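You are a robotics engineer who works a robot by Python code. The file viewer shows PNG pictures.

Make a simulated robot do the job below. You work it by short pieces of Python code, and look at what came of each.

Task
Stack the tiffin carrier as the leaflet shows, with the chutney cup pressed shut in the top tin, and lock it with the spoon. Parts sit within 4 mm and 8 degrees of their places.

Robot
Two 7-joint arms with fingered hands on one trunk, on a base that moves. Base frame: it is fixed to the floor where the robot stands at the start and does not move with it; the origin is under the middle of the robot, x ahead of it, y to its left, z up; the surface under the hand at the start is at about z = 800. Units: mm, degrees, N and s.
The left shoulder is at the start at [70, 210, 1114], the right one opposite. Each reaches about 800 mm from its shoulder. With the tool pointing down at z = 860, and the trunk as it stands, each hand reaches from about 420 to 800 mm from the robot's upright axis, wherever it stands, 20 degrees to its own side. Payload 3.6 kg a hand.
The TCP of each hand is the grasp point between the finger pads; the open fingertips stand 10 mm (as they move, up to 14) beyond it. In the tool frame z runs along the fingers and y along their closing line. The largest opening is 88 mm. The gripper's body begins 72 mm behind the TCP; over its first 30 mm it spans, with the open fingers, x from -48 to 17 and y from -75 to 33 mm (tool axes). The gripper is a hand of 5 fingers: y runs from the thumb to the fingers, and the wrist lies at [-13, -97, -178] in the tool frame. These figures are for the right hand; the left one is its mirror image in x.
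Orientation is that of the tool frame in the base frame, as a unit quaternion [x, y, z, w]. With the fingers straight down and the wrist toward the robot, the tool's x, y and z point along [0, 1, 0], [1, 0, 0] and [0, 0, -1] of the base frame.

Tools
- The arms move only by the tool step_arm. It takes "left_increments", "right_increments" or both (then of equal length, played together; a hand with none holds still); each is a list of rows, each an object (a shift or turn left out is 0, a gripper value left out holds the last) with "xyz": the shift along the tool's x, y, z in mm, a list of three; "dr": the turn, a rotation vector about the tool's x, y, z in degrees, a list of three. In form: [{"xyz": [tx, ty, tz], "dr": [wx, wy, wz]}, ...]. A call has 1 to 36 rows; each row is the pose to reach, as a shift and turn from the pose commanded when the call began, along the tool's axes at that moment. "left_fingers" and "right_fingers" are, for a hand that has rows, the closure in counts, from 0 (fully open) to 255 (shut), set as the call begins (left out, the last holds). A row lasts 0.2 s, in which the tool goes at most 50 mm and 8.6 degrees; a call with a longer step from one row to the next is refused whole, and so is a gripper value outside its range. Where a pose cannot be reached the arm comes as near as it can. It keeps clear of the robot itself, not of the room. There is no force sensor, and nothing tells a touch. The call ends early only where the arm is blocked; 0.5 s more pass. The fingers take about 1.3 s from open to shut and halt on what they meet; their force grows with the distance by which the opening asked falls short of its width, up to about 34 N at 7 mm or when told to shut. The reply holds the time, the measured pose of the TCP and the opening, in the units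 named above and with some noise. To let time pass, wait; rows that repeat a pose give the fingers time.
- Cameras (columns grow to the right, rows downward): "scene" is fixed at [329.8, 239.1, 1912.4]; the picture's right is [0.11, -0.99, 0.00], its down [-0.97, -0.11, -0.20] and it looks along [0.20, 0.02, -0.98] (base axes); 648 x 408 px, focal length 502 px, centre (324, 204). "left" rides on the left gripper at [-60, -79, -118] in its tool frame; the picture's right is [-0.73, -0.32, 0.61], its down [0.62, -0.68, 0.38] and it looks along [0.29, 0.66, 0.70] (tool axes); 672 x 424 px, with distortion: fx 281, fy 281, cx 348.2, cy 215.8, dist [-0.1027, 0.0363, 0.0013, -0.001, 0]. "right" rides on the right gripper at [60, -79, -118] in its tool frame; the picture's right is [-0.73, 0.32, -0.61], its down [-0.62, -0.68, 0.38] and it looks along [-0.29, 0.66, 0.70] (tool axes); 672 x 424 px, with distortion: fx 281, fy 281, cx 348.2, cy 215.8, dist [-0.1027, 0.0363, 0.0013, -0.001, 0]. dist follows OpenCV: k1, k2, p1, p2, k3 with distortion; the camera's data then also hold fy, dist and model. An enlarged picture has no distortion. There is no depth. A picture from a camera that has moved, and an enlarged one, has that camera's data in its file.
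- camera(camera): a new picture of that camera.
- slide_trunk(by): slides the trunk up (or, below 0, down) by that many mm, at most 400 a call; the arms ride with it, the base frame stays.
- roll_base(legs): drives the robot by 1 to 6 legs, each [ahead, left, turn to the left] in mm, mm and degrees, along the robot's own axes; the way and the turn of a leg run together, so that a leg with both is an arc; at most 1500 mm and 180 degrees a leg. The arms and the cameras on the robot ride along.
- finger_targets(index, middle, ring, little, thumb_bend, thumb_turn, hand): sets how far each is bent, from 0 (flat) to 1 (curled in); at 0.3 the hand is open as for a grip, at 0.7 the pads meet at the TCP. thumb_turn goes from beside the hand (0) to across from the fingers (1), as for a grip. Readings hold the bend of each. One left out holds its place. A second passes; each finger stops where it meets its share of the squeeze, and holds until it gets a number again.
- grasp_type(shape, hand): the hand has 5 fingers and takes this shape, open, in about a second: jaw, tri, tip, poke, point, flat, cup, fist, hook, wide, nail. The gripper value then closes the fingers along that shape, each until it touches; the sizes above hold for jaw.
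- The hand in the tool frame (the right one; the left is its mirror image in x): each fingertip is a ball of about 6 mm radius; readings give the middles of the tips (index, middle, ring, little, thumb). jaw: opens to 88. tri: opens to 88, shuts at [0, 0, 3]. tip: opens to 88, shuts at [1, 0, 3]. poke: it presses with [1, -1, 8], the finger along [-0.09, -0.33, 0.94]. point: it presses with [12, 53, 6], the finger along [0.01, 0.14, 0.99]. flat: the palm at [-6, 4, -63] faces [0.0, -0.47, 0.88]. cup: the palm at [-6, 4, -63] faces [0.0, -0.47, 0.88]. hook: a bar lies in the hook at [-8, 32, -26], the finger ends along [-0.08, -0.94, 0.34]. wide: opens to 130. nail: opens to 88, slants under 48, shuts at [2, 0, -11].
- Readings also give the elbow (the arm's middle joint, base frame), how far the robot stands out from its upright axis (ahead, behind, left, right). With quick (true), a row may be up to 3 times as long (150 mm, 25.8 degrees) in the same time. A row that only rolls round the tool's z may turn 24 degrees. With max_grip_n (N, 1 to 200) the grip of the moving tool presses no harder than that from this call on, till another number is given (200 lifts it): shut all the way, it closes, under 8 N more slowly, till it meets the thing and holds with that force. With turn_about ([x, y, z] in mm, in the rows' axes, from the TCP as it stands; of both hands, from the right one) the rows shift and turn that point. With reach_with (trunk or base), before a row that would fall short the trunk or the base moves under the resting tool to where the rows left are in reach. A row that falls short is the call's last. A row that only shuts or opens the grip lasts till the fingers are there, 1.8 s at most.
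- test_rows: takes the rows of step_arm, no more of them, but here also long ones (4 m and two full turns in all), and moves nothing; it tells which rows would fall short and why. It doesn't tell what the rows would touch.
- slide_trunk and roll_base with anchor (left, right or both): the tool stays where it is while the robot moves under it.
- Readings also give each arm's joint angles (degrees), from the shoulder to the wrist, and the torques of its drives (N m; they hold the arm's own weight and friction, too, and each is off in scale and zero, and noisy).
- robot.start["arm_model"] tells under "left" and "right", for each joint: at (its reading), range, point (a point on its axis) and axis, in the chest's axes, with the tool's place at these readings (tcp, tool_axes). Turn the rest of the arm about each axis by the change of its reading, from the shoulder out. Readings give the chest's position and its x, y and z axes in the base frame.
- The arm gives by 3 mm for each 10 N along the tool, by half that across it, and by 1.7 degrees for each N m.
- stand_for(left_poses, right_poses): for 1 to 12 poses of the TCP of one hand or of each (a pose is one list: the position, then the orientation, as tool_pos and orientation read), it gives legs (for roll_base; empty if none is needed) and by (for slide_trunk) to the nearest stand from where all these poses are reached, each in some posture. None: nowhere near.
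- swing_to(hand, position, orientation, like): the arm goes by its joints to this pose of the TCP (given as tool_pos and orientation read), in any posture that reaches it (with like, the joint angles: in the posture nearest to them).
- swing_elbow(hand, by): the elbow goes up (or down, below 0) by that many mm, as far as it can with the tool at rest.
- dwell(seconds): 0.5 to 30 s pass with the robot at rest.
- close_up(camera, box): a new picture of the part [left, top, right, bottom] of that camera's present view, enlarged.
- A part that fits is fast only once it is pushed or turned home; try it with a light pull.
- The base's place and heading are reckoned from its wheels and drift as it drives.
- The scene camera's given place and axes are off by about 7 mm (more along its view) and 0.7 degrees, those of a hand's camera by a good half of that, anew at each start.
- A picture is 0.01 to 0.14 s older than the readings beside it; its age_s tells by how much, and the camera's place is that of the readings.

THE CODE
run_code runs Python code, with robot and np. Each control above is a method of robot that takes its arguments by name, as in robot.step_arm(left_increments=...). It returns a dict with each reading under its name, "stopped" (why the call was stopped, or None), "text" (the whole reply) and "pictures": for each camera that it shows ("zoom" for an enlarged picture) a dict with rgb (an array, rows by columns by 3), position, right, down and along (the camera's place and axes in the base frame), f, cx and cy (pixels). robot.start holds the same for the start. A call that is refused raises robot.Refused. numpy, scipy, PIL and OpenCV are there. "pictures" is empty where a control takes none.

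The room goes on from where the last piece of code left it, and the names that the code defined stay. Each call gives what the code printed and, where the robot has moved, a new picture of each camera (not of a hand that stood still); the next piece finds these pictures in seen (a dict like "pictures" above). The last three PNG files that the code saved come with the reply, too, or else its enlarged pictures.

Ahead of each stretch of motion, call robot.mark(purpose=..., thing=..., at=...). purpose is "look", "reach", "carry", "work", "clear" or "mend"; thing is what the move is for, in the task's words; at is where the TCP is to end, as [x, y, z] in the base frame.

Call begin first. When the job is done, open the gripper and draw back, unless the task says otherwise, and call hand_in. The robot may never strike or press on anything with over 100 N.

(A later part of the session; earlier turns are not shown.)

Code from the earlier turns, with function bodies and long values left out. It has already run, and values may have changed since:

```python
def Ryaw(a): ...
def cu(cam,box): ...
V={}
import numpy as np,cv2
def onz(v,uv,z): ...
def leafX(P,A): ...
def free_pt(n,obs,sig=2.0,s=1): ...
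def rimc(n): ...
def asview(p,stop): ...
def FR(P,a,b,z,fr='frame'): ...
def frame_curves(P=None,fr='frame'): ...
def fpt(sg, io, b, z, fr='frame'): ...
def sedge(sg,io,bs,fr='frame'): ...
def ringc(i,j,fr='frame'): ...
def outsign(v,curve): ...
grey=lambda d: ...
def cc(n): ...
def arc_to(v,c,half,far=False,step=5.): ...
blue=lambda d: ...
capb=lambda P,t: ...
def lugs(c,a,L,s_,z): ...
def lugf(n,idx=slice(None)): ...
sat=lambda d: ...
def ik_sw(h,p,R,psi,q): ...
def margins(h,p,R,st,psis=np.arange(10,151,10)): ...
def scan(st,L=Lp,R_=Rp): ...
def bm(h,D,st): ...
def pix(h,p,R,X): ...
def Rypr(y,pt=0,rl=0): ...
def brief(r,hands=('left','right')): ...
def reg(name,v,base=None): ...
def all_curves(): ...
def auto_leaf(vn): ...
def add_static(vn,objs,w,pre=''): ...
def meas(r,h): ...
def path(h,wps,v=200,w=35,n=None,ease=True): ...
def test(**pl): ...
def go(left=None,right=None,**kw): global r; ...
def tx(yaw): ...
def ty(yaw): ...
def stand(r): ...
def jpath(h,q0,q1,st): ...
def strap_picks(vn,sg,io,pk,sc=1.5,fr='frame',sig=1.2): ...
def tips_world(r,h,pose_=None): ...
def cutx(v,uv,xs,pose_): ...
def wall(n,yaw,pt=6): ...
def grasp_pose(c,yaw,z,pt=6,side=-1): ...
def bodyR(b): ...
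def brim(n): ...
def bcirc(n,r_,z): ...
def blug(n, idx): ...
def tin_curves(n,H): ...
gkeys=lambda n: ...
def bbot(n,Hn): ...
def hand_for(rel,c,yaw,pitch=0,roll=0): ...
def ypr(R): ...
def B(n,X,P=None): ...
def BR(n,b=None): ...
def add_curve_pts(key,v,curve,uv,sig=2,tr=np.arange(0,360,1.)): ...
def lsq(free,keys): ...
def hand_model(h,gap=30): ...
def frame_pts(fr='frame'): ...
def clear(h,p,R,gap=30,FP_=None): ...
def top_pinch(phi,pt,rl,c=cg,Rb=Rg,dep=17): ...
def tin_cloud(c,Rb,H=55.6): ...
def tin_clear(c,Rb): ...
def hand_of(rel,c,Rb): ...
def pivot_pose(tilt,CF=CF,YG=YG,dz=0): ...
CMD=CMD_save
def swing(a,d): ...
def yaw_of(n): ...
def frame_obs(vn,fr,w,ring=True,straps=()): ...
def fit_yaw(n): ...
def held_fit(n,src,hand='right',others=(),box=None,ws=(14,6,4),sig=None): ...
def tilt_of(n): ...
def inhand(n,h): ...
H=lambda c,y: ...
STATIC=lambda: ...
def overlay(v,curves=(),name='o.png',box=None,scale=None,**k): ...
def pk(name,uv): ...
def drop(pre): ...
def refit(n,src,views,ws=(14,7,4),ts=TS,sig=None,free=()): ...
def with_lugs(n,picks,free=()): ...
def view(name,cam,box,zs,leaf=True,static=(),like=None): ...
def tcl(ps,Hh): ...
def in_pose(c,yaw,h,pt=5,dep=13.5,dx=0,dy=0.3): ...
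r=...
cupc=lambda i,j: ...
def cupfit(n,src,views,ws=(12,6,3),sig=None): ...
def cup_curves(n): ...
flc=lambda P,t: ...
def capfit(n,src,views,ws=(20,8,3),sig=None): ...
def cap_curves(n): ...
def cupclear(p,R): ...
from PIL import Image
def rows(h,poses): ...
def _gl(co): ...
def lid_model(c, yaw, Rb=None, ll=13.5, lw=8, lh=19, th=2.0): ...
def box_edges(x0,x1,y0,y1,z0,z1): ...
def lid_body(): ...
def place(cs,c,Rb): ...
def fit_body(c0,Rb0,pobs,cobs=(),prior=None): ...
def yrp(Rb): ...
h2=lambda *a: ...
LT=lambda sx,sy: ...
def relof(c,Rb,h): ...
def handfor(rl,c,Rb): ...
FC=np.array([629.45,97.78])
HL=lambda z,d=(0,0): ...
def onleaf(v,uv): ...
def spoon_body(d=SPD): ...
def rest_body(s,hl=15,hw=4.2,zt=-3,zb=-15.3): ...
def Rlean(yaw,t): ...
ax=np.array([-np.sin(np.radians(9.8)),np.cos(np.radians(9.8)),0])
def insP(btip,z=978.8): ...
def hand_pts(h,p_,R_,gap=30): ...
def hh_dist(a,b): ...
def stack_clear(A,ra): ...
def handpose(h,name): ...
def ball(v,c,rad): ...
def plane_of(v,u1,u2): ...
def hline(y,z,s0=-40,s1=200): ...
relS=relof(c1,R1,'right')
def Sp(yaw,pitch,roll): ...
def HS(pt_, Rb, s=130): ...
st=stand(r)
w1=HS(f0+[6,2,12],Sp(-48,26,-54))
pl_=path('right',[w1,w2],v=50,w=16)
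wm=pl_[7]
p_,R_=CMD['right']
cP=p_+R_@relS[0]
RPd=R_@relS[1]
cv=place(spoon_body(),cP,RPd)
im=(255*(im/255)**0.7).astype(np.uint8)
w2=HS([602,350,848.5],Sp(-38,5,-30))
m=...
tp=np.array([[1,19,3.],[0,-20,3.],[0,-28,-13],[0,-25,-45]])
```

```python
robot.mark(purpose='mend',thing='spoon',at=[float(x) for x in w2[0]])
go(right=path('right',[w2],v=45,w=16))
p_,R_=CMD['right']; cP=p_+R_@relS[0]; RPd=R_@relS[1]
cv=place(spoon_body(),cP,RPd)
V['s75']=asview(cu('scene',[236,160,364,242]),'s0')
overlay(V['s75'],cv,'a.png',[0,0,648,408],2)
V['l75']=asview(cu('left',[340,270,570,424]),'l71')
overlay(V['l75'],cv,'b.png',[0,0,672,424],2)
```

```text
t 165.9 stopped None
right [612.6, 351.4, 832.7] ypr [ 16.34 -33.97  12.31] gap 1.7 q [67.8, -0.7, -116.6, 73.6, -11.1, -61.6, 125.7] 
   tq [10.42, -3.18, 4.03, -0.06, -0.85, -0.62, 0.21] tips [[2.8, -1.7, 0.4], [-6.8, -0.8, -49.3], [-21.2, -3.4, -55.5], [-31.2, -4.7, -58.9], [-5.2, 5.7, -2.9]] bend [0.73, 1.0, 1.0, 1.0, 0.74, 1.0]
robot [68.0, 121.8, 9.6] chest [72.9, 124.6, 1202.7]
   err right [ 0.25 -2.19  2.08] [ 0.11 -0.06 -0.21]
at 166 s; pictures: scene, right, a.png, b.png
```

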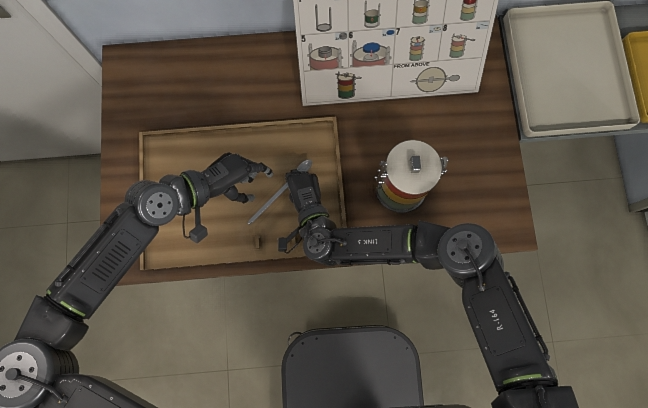

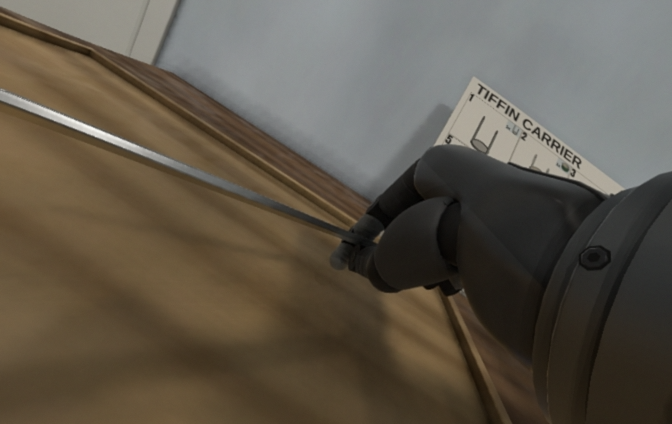

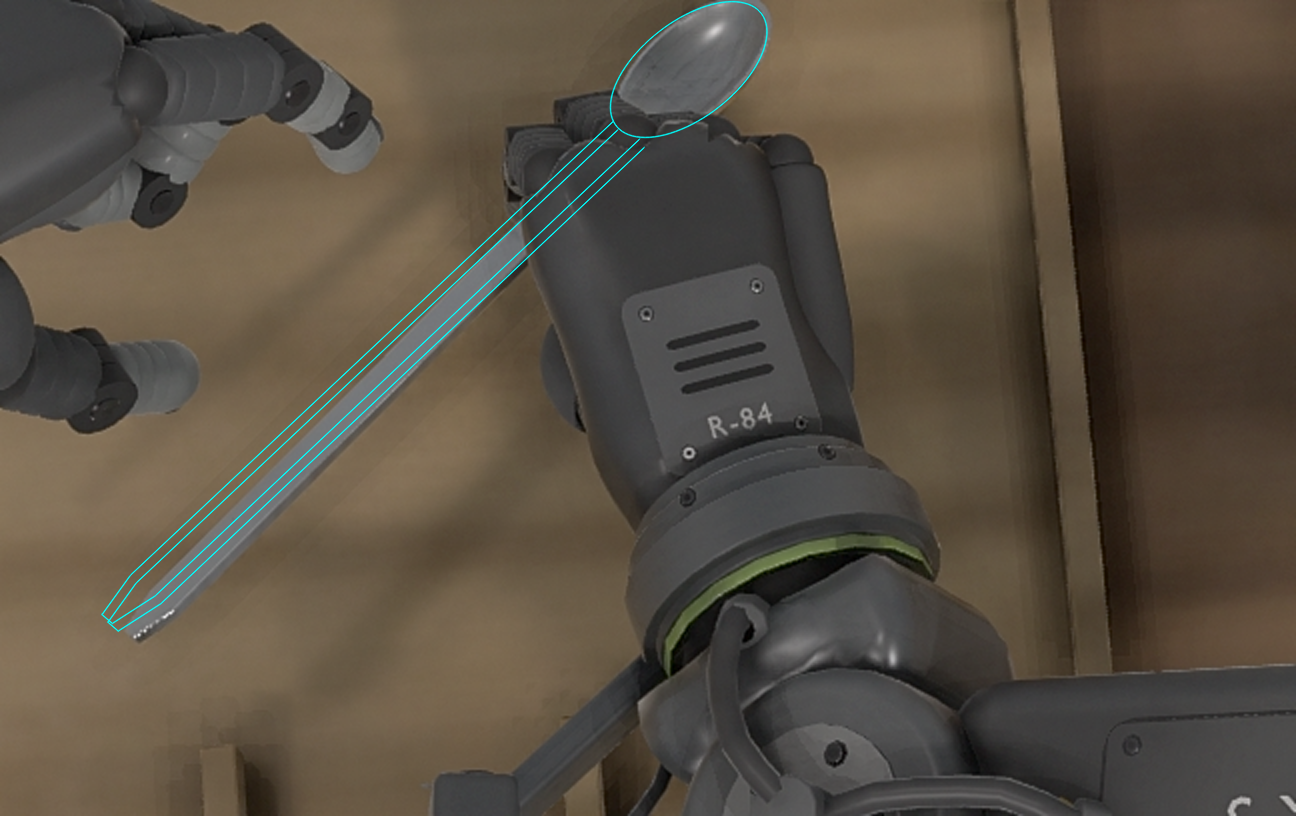

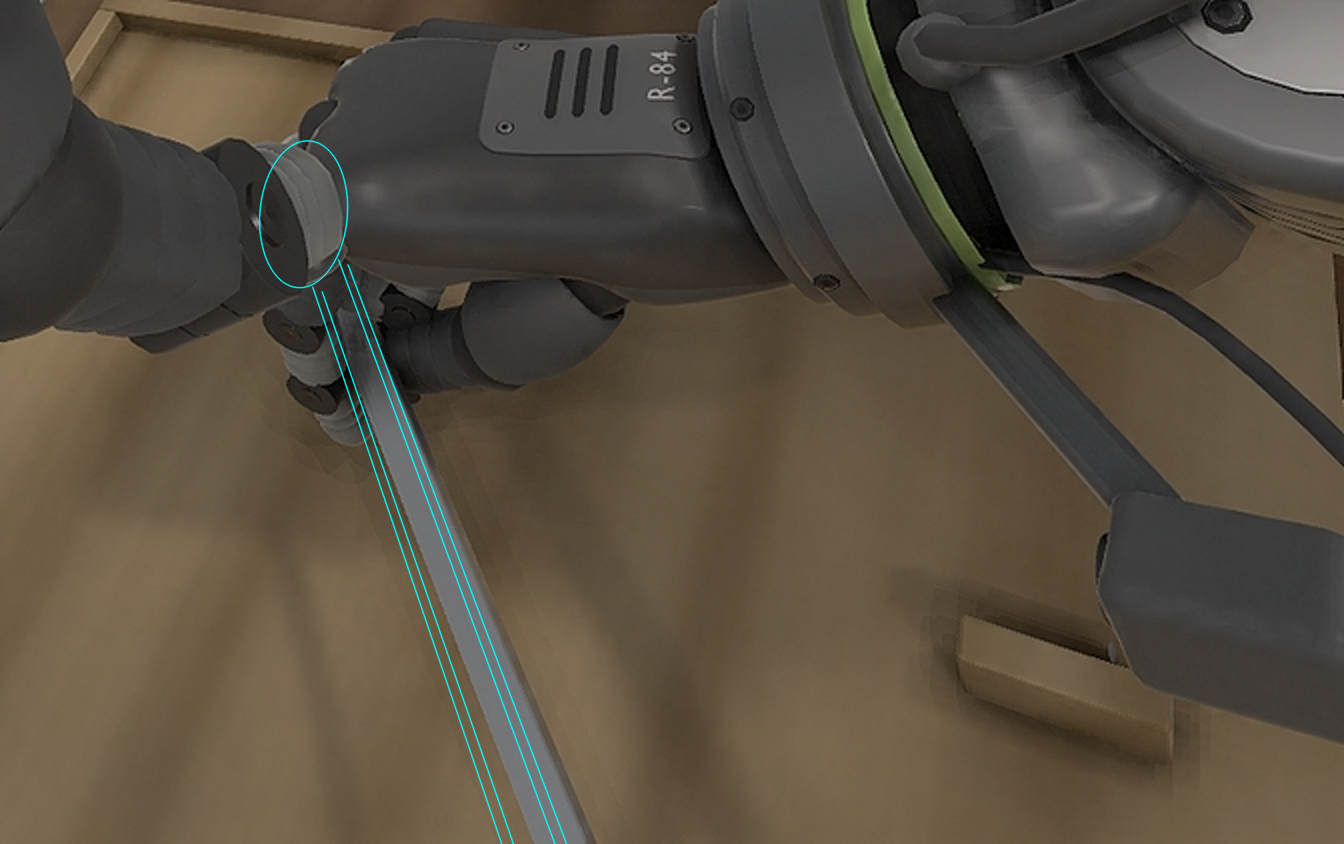

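```python
pc_,Rc_=CMD['right']
go(right=path('right',[(pc_+[0,0,-2.5],Rc_)],v=10),right_fingers=232)
Image.fromarray(robot.camera(camera='right')['pictures']['right']['rgb']).save('a.png')
V['s76']=asview(cu('scene',[236,150,364,232]),'s0')
Image.fromarray(V['s76']['rgb']).save('b.png')
V['l76']=asview(cu('left',[340,270,570,424]),'l71')
Image.fromarray(V['l76']['rgb']).save('c.png')
```

```text
t 166.9 stopped None
right [612.2, 352.7, 829.3] ypr [ 16.34 -33.97  12.31] gap 5.8 q [67.4, -0.9, -116.6, 73.0, -11.5, -61.4, 125.9] 
   tq [10.62, -2.68, 4.29, -0.19, -0.79, -0.57, 0.17] tips [[2.2, -0.2, 0.7], [-6.3, -1.9, -47.8], [-21.9, -4.0, -54.3], [-30.9, -5.3, -57.8], [-7.0, 2.2, -1.0]] bend [0.73, 1.0, 1.0, 1.0, 0.74, 1.0]
robot [68.0, 121.8, 9.6] chest [72.8, 124.7, 1202.7]
   err right [-0.15 -0.89  1.18] [ 0.11 -0.06 -0.21]
at 167 s; pictures: scene, right, a.png, b.png, c.png
```

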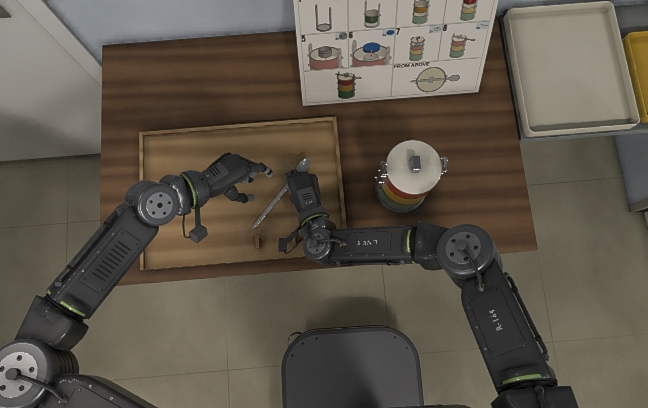

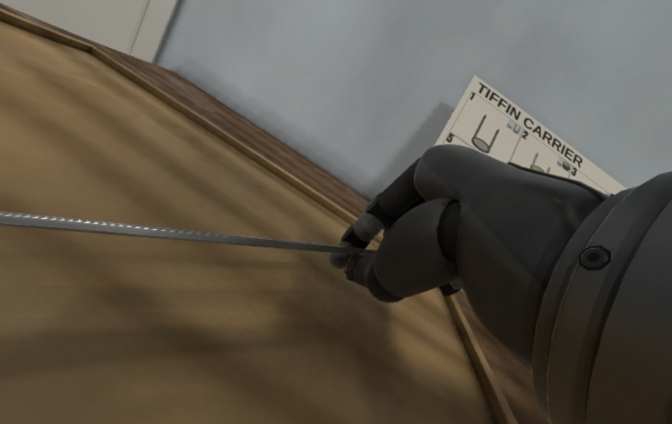

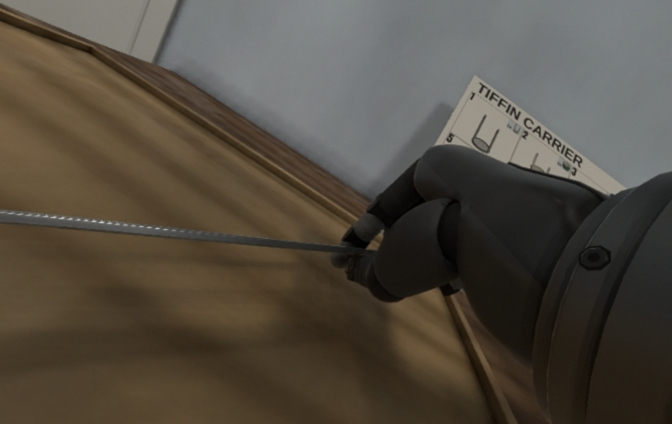

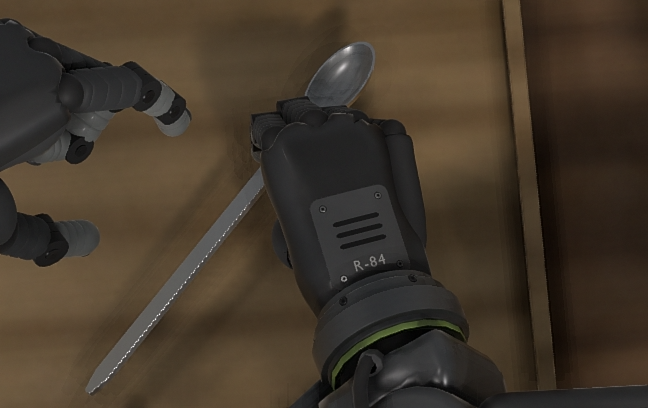

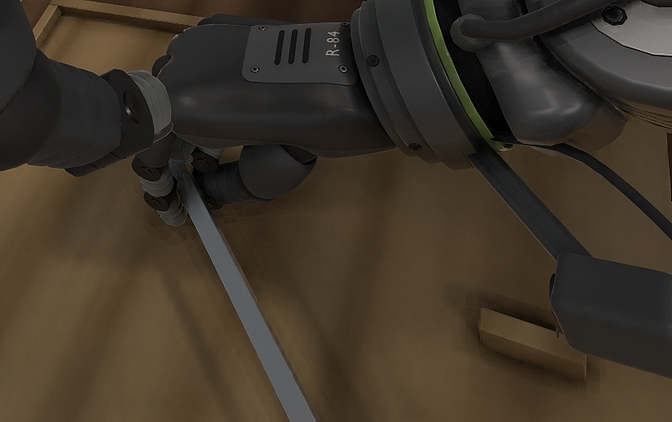

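```python
go(right=[CMD['right']]*3,right_fingers=200)
V['s76']=asview(cu('scene',[236,150,364,242]),'s0')
Image.fromarray(V['s76']['rgb']).save('b.png')
V['l76']=asview(cu('left',[340,270,570,424]),'l71')
Image.fromarray(V['l76']['rgb']).save('c.png')
```

```text
t 168.5 stopped None
right [612.2, 352.6, 829.4] ypr [ 16.34 -33.97  12.31] gap 17.2 q [67.4, -0.9, -116.6, 73.0, -11.5, -61.4, 125.8] 
   tq [10.65, -2.62, 4.35, 0.08, -0.68, -0.55, 0.3] tips [[0.9, 15.4, 2.8], [-7.3, -2.4, -40.3], [-20.8, -6.2, -46.8], [-30.4, -6.6, -52.9], [0.2, -17.0, 3.8]] bend [0.61, 0.93, 0.95, 0.97, 0.63, 1.0]
robot [68.0, 121.8, 9.6] chest [72.7, 124.6, 1202.7]
   err right [-0.15 -0.99  1.28] [ 0.11 -0.06 -0.21]
at 169 s; pictures: scene, right, b.png, c.png
```

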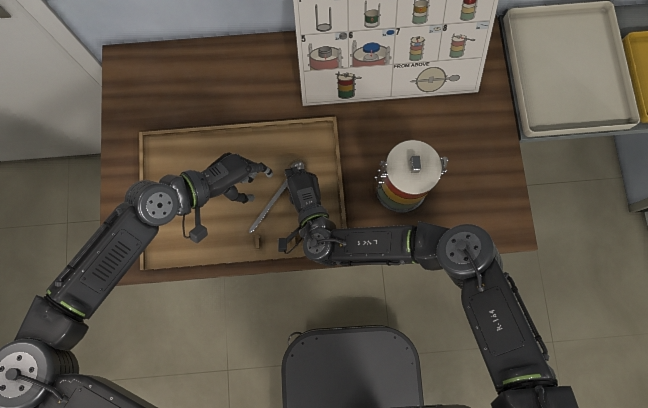

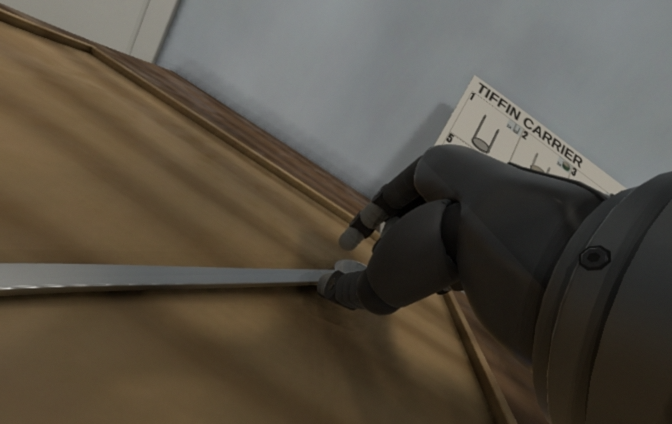

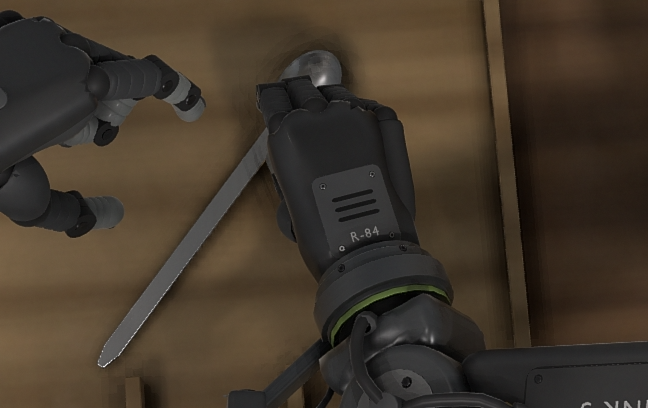

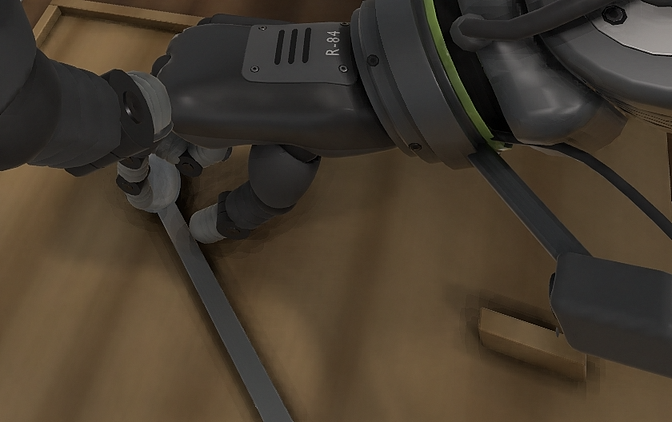

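```python
tp_=onz(V['s76'],np.array([102.,364]),811.5); hp_=onz(V['s76'],np.array([262.,147]),815.5)
yS2=np.degrees(np.arctan2(*(hp_-tp_)[[1,0]])); print(tp_,hp_,yS2)
c2=tp_.copy(); R2=Sp(yS2,-1.8,0)
cv=place(spoon_body(),c2,R2)
overlay(V['s76'],cv,'a.png',[0,0,648,408],2); overlay(V['l76'],cv,'b.png',[0,0,672,424],2)
view('r76','right',[0,60,672,350],2.4,like='r74')
overlay(V['r76'],cv,'c.png',[0,250,1000,V['r76']['rgb'].shape[0]],1.3)
```

```text
[487.22 426.15 811.5 ] [606.91 359.51 815.5 ] -29.109004757024838
leaf r76 few 6
leaf r76 few 6
r76 [-0.02  0.62 -0.4   0.03  0.07  0.07]
leaf_l0 n150 0.12; leaf_r0 n184 0.08; rim_green_s0 n64 0.40; rim_green_l0 n64 0.24; rim_yellow_s0 n66 0.33; rim_yellow_l0 n72 0.18; rim_yellow_r0 n30 0.26; rim_red_s0 n60 0.38; rim_red_l0 n24 0.16; fr_r0a_0 n2 0.67; fr_r0a_1 n2 0.87; fr_r0a_2 n2 0.66; fr_r0a_3 n2 1.60; fr_r0a_8 n2 1.38; fr_r0a_9 n2 1.39; fr_r0a_10 n2 0.74; fr_r0a_11 n2 2.14; fr_r0a_12 n2 1.68; fr_r0a_13 n2 1.42; fr_r0b_0 n2 0.18; fr_r0b_1 n2 1.61; fr_r0b_2 n2 1.00; fr_r0b_3 n2 1.26; fr_r0b_4 n2 0.58; fr_r0b_5 n2 0.10; fr_r0b_6 n2 0.79; fr_r0b_7 n2 1.12; fr_s0_0 n4 0.13; fr_l0_0 n2 0.18; fr_l0_1 n2 1.35; fr_l0_2 n2 1.60; fr_l0_3 n2 0.96; fr_l0_4 n2 0.35; fr_l0_5 n2 0.28; ringi_s0 n49 0.15; plate_s0 n25 0.09; ringi_l0 n44 0.14; plate_l0 n25 0.07; ringi_r0c n54 0.08; plate_r0c n25 0.07; cap_s0cup n35 0.36; capb_s0cup n30 0.45; cup_s0cup n72 0.16; cups_s0cup n35 0.13; cap_l0cup n35 0.13; capb_l0cup n31 0.10; cup_l0cup n35 0.36; cups_l0cup n35 0.31; lid_s0 n42 0.16; lug_green n8 0.92; lug_yellow n8 0.67; lug_red n8 0.65; lug_y_r0 n4 0.86; lug_y_l0 n6 0.41; lug_lid n8 0.84; rim_green_l1 n72 0.26; rim_yellow_l1 n72 0.19; rim_red_l1 n68 0.22; cap_l1 n33 0.08; capb_l1 n27 0.09; lid_l1 n37 0.08; rim_green_r1 n52 0.23; rim_yellow_r1 n67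 0.21; rim_red_r1 n19 0.42; cap_r1 n33 0.14; capb_r1 n27 0.30; leaf_l1 n66 0.07; leaf_r1 n156 0.07; ringi_r1 n39 0.18; lid_s1 n37 0.09; rim_green_l2 n66 0.75; rim_yellow_l2 n25 0.25; rim_red_l2 n38 0.34; lid_l2 n28 0.24; rim_green_r2 n67 0.39; rim_yellow_r2 n44 0.30; rim_red_r2 n70 0.33; cap_r2 n33 0.22; capb_r2 n27 0.17; leaf_r2 n174 0.06; ringi_r2 n46 0.13; fr_r2b_-11 n24 0.76; fr_r2b_-10 n8 1.00; fr_r2c_10 n24 0.68; lug_g_l2 n4 1.09; rim_green_l3 n39 0.34; g1_lug n4 5.08; g1_lugr n4 2.57; g1_rim n50 4.34; g1_bot n23 2.46; g1_rimr n28 1.83; g2_lug n4 1.17; g2_lugs n4 3.07; g2_lugr n2 2.50; leaf_l5 n62 0.09; g2_riml5 n72 6.50; g2_rimr5 n56 2.99; g2_rims5 n40 4.86; g2_rimr6 n36 10.45; g3_riml7 n65 6.30; g3_rims7 n22 4.82; g4_lug n4 4.62; g4_lugr n4 8.40; g4_rimr8 n39 13.08; g4_rims8b n59 4.36; g5_rims9 n37 5.13; g5_rimr9 n38 11.15; g5_riml9 n36 8.76; g5_lugl n4 6.50; g5_lugr n4 6.43; frame2_ringl9f n72 0.21; frame2_ringr9f n54 0.32; frame2_sr9f-111 n24 0.70; frame2_sr9f-10-1 n25 0.47; g6_rimr10 n52 7.84; g6_riml10 n9 4.50; g6_rims10 n24 2.11; g6_lugr n4 7.03; g6_lugs n4 1.21; g7_rimr_g7 n52 11.38; g8_rimr_g8 n52 11.40; g9_rimr_g9 n51 11.51; g9_lug n4 10.08; g10_rimr_g10 n51 12.00; g10_lug n4 9.57; rim_yellow_l11 n58 0.23; cap_l11 n33 0.14; capb_l11 n3 0.20; rim_yellow_r11 n72 0.22; cap_r11 n15 0.16; capb_r11 n15 0.19; leaf_l11 n122 0.15; leaf_r11 n156 0.11; frame2_ringl11 n57 0.56; frame2_sl11111 n25 0.71; frame2_sl1110-1 n23 0.81; frame2_sl11-101 n25 0.28; frame2_sl11-11-1 n25 0.37; frame2_ringr11 n36 0.30; g11_riml11 n56 1.61; g11_rimr11 n52 2.83; g11_lugl n4 3.98; g11_lugr n4 4.21; leaf_r12 n20 0.03; rim_yellow_l12w n58 0.22; cap_l12w n33 0.10; capb_l12w n3 0.20; leaf_l12w n126 0.08; rim_yellow_r12w n68 0.25; leaf_r12w n180 0.12; g12_riml12w n57 1.25; g12_rimr12w n52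 3.13; g12_lug0 n4 6.30; g12_lug1 n4 3.12; frame3_ringl12w n60 0.67; frame3_sl12w111 n25 0.44; frame3_sl12w10-1 n25 1.02; frame3_sl12w-101 n23 0.16; frame3_sl12w-11-1 n25 0.15; frame3_ringr12w n32 0.25; rim_yellow_l13 n58 0.21; cap_l13 n33 0.03; capb_l13 n3 0.13; leaf_l13 n126 0.06; leaf_r13 n68 0.10; g13_riml13 n41 1.65; g13_rimr13 n55 3.36; rim_red_r14 n12 0.17; cap_r14 n33 0.18; capb_r14 n27 0.16; rim_yellow_r14 n33 0.37; leaf_r14 n148 0.07; rim_yellow_l14 n54 0.32; g14_rimr14 n61 0.83; leaf_l15 n102 0.06; y1_riml15 n51 1.43; y1_lug0 n4 4.06; cap_r16 n33 0.21; capb_r16 n27 0.20; leaf_r16 n152 0.04; leaf_l16 n156 0.06; y2_riml16 n52 1.81; y2_rimr16 n57 0.94; cap_r17 n24 0.13; capb_r17 n12 0.10; leaf_r17 n150 0.06; leaf_l17 n98 0.06; y3_riml17 n52 1.00; y3_rimr17 n43 0.60; rim_red_l18 n54 1.23; rd1_riml19 n52 0.83; rd1_lug0 n4 2.09; cap_r20 n27 0.21; capb_r20 n12 0.02; leaf_r20 n152 0.05; leaf_l20 n136 0.05; rd2_riml20 n52 0.87; rd2_rimr20 n57 0.56; leaf_r21 n156 0.05; leaf_l21 n142 0.07; rd3_riml21 n52 0.46; rd3_rimr21 n50 1.06; cap_l22 n33 0.08; capb_l22 n27 0.06; leaf_l22 n18 0.11; leaf_r22 n158 0.05; rd4_rimr22 n67 1.04; cup_l22c n33 0.25; cups_l22c n25 0.23; cap_l24 n33 0.07; capb_l24 n27 0.11; cp1_a n10 0.73; cp1_b n6 1.34; leaf_r25 n158 0.06; leaf_l25 n170 0.06; rd5_rimr25 n57 0.57; rd5_riml25 n53 0.34; cp2_a n6 2.07; cp2_b n4 0.91; cp2_c n7 1.16; cp2_d n5 0.64; rdf_a n4 2.51; rdf_b n3 1.09; rdf_c n4 1.71; leaf_r26 n158 0.05; leaf_l26 n122 0.05; cap_l27 n23 0.13; capb_l27 n22 0.07; leaf_l27 n24 0.16; leaf_r27 n158 0.07; leaf_l28 n32 0.12; cpa1_topl28 n17 0.22; cpa1_botl28 n21 0.02; leaf_r29 n158 0.08; leaf_l29 n162 0.08; rd6_rimr29 n60 1.05; rd6_riml29 n47 0.58; cpa2_topl29 n17 0.27; cpa2_botl29 n19 0.21; cpa2_topr29 n29 1.75; cpa2_botr29 n20 0.19; leaf_r60 n156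 0.08; leaf_l60 n148 0.06; cpb1_topr60 n25 0.57; cpb1_botr60 n19 0.24; cpb1_topl60 n16 0.18; cpb1_botl60 n18 0.23; leaf_r61 n160 0.07; leaf_l61 n148 0.07; cpb2_topr61 n26 0.46; cpb2_botr61 n19 0.57; cpb2_topl61 n17 0.27; cpb2_botl61 n18 0.22; leaf_r62 n156 0.06; leaf_l62 n148 0.06; cpb3_topr62 n26 0.31; cpb3_botr62 n18 1.11; cpb3_topl62 n16 0.55; cpb3_botl62 n17 0.26; rd60_rimr60 n50 0.81; rd60_riml60 n51 0.65; rd61_rimr61 n50 0.86; rd61_riml61 n47 0.59; rd62_rimr62 n49 1.14; rd62_riml62 n49 0.83; leaf_r63 n158 0.06; leaf_l63 n146 0.06; cpb4_topr63 n24 0.50; cpb4_botr63 n17 1.03; cpb4_topl63 n17 0.49; cpb4_botl63 n16 0.31; leaf_r64 n158 0.06; leaf_l64 n156 0.06; cpb5_topr64 n27 0.07; cpb5_botr64 n25 0.06; cpb5_topl64 n18 0.27; cpb5_botl64 n20 0.02; leaf_r65 n158 0.05; leaf_l65 n172 0.07; cpb6_topr65 n26 0.30; cpb6_botr65 n17 0.95; cpb6_topl65 n16 0.47; cpb6_botl65 n18 0.22; lid_l66 n30 0.03; leaf_r66 n158 0.06; cpb7_topr66 n27 0.29; cpb7_botr66 n21 0.99; cpb8_topr66 n27 0.47; cpb8_botr66 n21 1.03; cpb8_tops66 n33 0.26; cpb8_bots66 n24 0.28; leaf_r68 n158 0.05; leaf_l68 n182 0.05; leaf_r69 n158 0.05; leaf_l69 n168 0.06; leaf_r70 n160 0.05; leaf_l70 n162 0.07; leaf_l71 n126 0.07; leaf_r71 n212 0.05; leaf_r72 n134 0.08; leaf_r73 n134 0.08; leaf_r74 n124 0.05
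at 169 s; pictures: a.png, b.png, c.png
```

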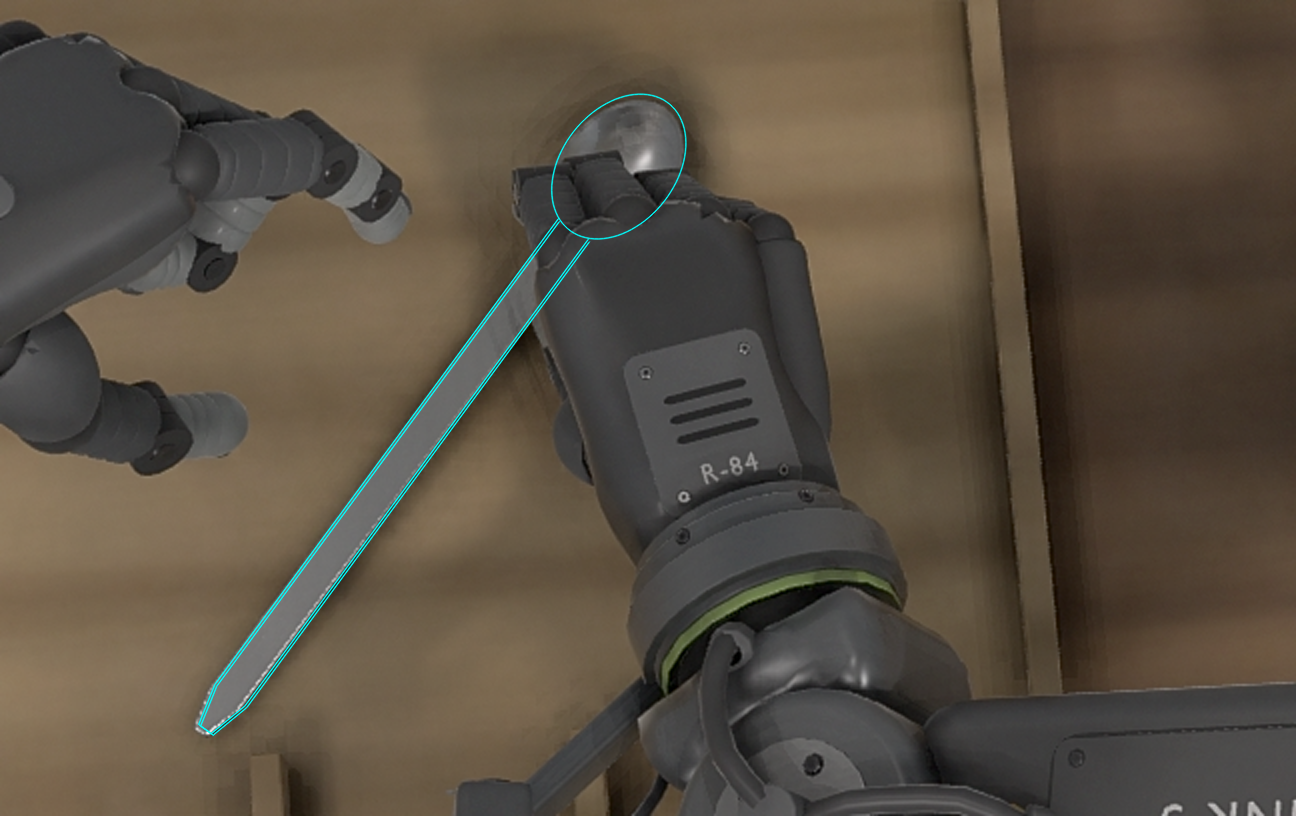

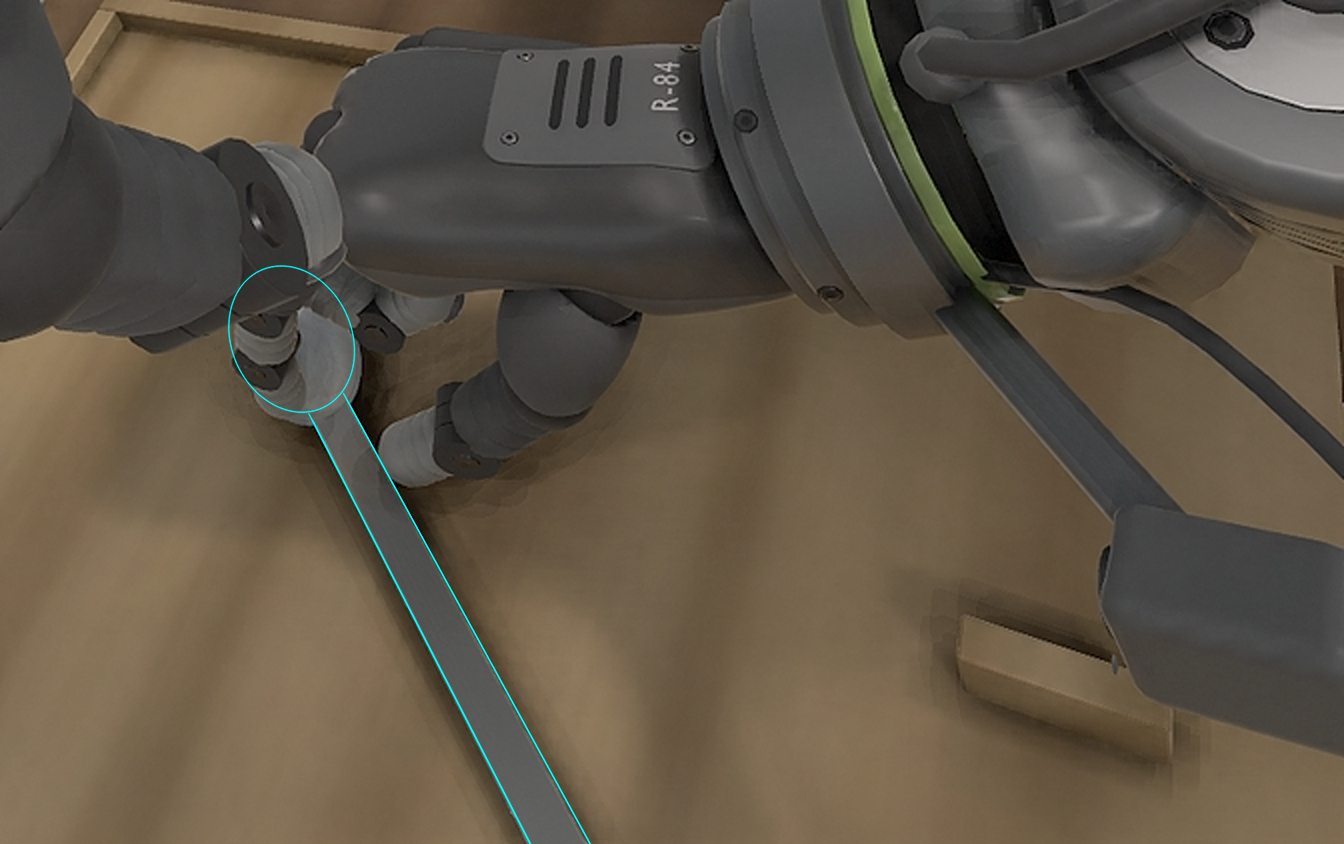

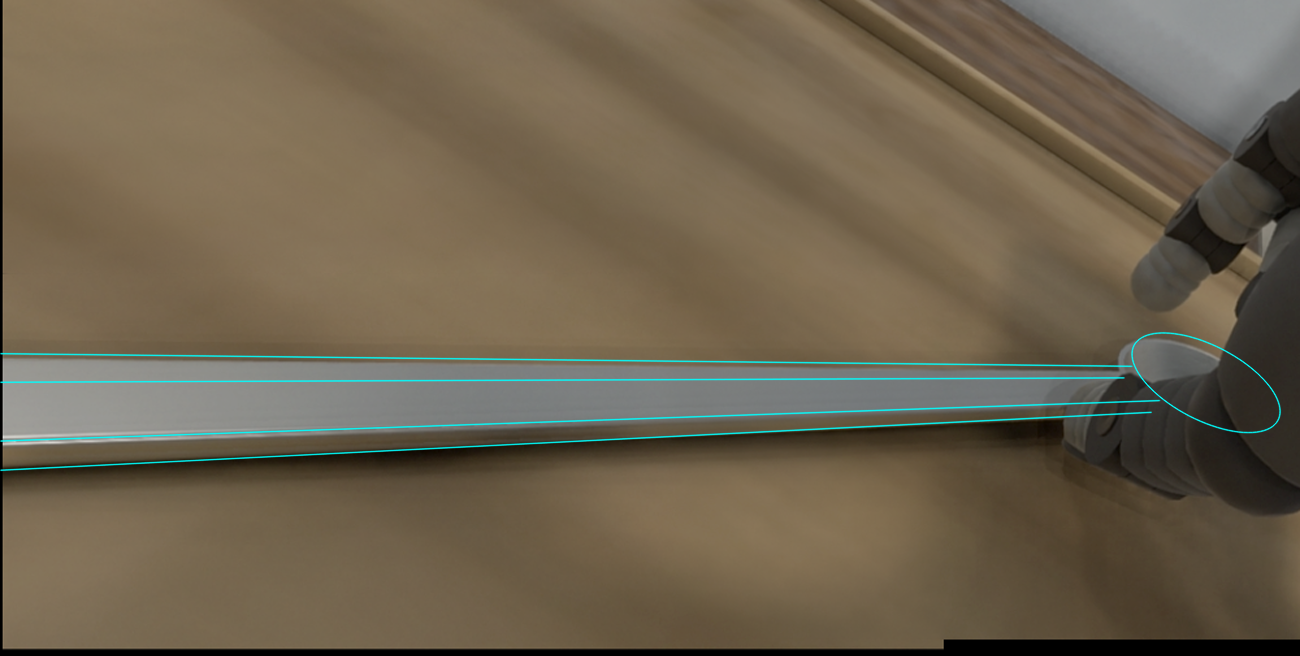

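```python
c2=np.array([486.3,426.6,811.3]); R2=Sp(-29.1,-1.3,0)
G2=141.; g2=c2+R2@[G2,0,-1.5]; print(g2)
Rg2=Ryaw(60.9)
pc_,Rc_=CMD['right']
pre2=np.array([*g2[:2],855.])
pl_=path('right',[(pc_+[-1.5,-2.5,18],Rc_),(pre2,Rg2)],v=60,w=32)
for p_,R_ in pl_:
    A,ra=hand_pts('right',p_,R_,17)
    th_=p_+R_@[0.2,-17,3.8]
    print(p_,ypr(R_),'thumb',R2.T@(th_-c2),round(hh_dist((A,ra),hand_pts('left',*CMD['left'],45))),round(stack_clear(A,ra)))
print(round(hh_dist(hand_pts('right',pre2,Rg2,88),hand_pts('left',*CMD['left'],45))))
test(right=pl_+[(pre2-[0,0,38],Rg2)])
```

```text
[609.5  358.03 813.  ]
[611.84 352.75 834.2 ] [ 16.61 -33.88  12.2 ] thumb [136.67 -11.41   7.28] 108 108
[611.21 351.97 841.53] [ 16.61 -33.88  12.2 ] thumb [136.67 -12.4   14.61] 104 108
[610.76 351.85 846.42] [ 21.54 -31.28   9.71] thumb [136.96 -14.    20.02] 96 102
[610.57 352.5  847.92] [ 27.2  -27.9    7.11] thumb [137.24 -14.98  22.25] 87 97
[610.42 353.27 848.91] [ 32.52 -24.31   4.97] thumb [137.61 -15.72  24.06] 79 90
[610.27 354.05 849.9 ] [ 37.55 -20.57   3.24] thumb [138.07 -16.33  25.96] 71 82
[610.12 354.82 850.89] [ 42.35 -16.71   1.91] thumb [138.63 -16.8   27.94] 63 75
[609.97 355.59 851.88] [ 46.97 -12.75   0.93] thumb [139.27 -17.11  29.98] 55 69
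[609.82 356.37 852.87] [51.46 -8.73  0.29] thumb [139.97 -17.27  32.07] 48 67
[609.67 357.14 853.86] [55.87 -4.68 -0.02] thumb [140.74 -17.24  34.2 ] 40 67
[609.56 357.72 854.6 ] [59.15 -1.63 -0.05] thumb [141.34 -17.11  35.83] 35 70
[609.5  358.03 855.  ] [60.9  0.   0. ] thumb [141.67 -17.    36.7 ] 32 72
32
every row is in reach
right fingertips at the last pose, as now bent (base frame): [[616.0, 371.0, 815.0], [614.0, 351.0, 858.0], [625.0, 342.0, 865.0], [632.0, 337.0, 871.0], [602.0, 344.0, 815.0]]
at 169 s; pictures: scene
```

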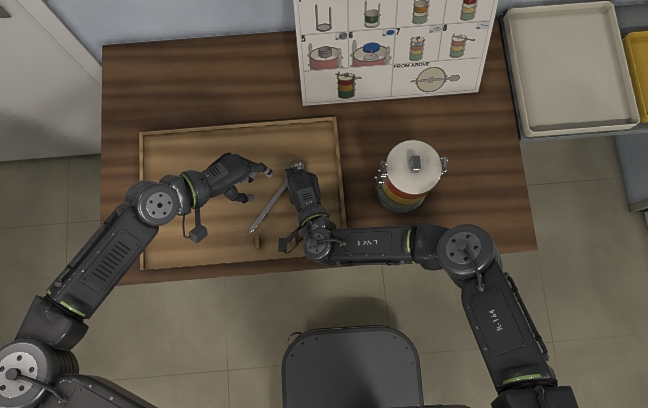

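```python
keyp=np.array([[619.5,155.4,979],[639.4,40.2,979],[*g2],[668,-126,979],[900,0,880]])
for pL,a in [((500,470,990),(-25,20,-22)),((490,480,970),(-22,24,-20)),((480,490,960),(-22,28,-18)),((470,470,980),(-20,24,-20))]:
    pL=np.array(pL,float); RLo=Rypr(*a)
    m=margins('left',pL,RLo,st)
    print(pL,a,'cam',pL+RLo@[-60,-79,-118],'marg',[round(float(x[0])) for x in m])
    print('   px',np.round(pix('left',pL,RLo,keyp)[0]).tolist(),round(hh_dist(hand_pts('left',pL,RLo,45),hand_pts('right',pre2,Rg2,88))))
```

```text
[500. 470. 990.] (-25, 20, -22) cam [ 387.01  510.08 1086.91] marg [-18, -10, -2, 6, 14, 23, 30, 38, 36, 38, 4, -15, -25, -32, -28]
   px [[473.0, 90.0], [500.0, 64.0], [417.0, 276.0], [528.0, 38.0], [413.0, 119.0]] 110
[490. 480. 970.] (-22, 24, -20) cam [ 367.53  512.2  1057.91] marg [-13, -5, 3, 12, 20, 28, 36, 35, 35, 35, 3, -20, -29, -31, -25]
   px [[486.0, 76.0], [517.0, 51.0], [430.0, 264.0], [550.0, 25.0], [432.0, 116.0]] 119
[480. 490. 960.] (-22, 28, -18) cam [ 350.69  520.03 1038.37] marg [-10, -2, 6, 15, 23, 31, 35, 35, 35, 35, 3, -24, -33, -28, -24]
   px [[487.0, 73.0], [519.0, 50.0], [438.0, 259.0], [552.0, 25.0], [440.0, 120.0]] 130
[470. 470. 980.] (-20, 24, -20) cam [ 346.48  497.91 1067.91] marg [-13, -5, 3, 12, 21, 28, 28, 28, 28, 28, 28, 28, 28, 26, 18]
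   px [[480.0, 86.0], [514.0, 60.0], [421.0, 268.0], [550.0, 31.0], [433.0, 119.0]] 113
at 169 s; pictures: none, as the robot has not moved
```

```python
oL=(np.array([480,480,975.]),Rypr(-20,26,-20))
plL=path('left',[oL],v=75,w=20)
n_=max(len(plL),len(pl_)); plL2=plL+[plL[-1]]*(n_-len(plL)); plR2=pl_+[pl_[-1]]*(n_-len(pl_))
print(len(plL),len(pl_),min(round(hh_dist(hand_pts('left',a,Ra,45),hand_pts('right',b,Rb_,20))) for (a,Ra),(b,Rb_) in zip(plL2,plR2)))
robot.mark(purpose='mend',thing='spoon',at=[float(g2[0]),float(g2[1]),817.5])
go(left=plL2,right=plR2)
rr_=robot.grasp_type(shape='tri',hand='right')
import io,contextlib
def qview(*a,**k):
    b=io.StringIO()
    with contextlib.redirect_stdout(b): view(*a,**k)
    print('\n'.join(l[:120] for l in b.getvalue().splitlines()))
qview('l77','left',[330,0,620,330],3.2)
qview('r77','right',[0,0,672,350],2.4)
V['s77']=asview(cu('scene',[236,150,364,242]),'s0')
cv=place(spoon_body(),c2,R2)
V['l77a']=asview(cu('left',[370,200,530,380]),'l77')
V['r77a']=asview(cu('right',[30,100,400,350]),'r77')
overlay(V['s77'],cv,'a.png',[0,0,648,408],2); overlay(V['l77a'],cv,'b.png',[0,0,672,424],2); overlay(V['r77a'],cv,'c.png',[0,0,672,424],2)
```

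```text
10 12 97
t 171.5 stopped None
left [480.3, 479.1, 974.9] ypr [-19.82 -25.88 -20.04] gap 43.4 q [66.0, 88.6, -88.3, 113.0, 154.4, -19.7, -62.5] 
   tq [6.26, 4.53, 4.79, 0.58, 0.25, 0.06, 0.04] tips [[0.7, 26.4, 2.5], [7.0, -3.6, -39.9], [21.3, -6.5, -45.8], [29.7, -6.8, -51.7], [-0.8, -28.7, 2.1]] bend [0.5, 0.93, 0.95, 0.96, 0.5, 1.0]
right [610.2, 358.4, 856.2] ypr [60.82 -0.19  0.17] gap 17.2 q [87.1, -4.6, -121.9, 60.5, 88.2, -25.3, 23.5] 
   tq [12.17, 0.53, 4.38, -2.53, -0.08, 0.36, 0.2] tips [[0.9, 15.4, 2.8], [-7.3, -2.4, -40.3], [-21.6, -6.4, -46.2], [-30.6, -7.1, -51.7], [0.2, -17.0, 3.8]] bend [0.61, 0.93, 0.95, 0.96, 0.63, 1.0]
robot [68.0, 121.8, 9.6] chest [72.2, 125.4, 1199.2]
   err left [ 0.3 -0.9 -0.1] [0.01 0.13 0.16]
   err right [0.7  0.37 1.2 ] [ 0.25  0.05 -0.08]
leaf l77 61
leaf l77 61
l77 [-0.08  0.15 -0.43 -0.02  0.07  0.04]
leaf_l77 n122 0.06
leaf r77 few 0
leaf r77 few 0
r77 [0. 0. 0. 0. 0. 0.]
leaf_l0 n150 0.12; leaf_r0 n184 0.08; rim_green_s0 n64 0.40; rim_green_l0 n64 0.24; rim_yellow_s0 n66 0.33; rim_yellow_l
at 176 s; pictures: scene, right, left, a.png, b.png, c.png
```

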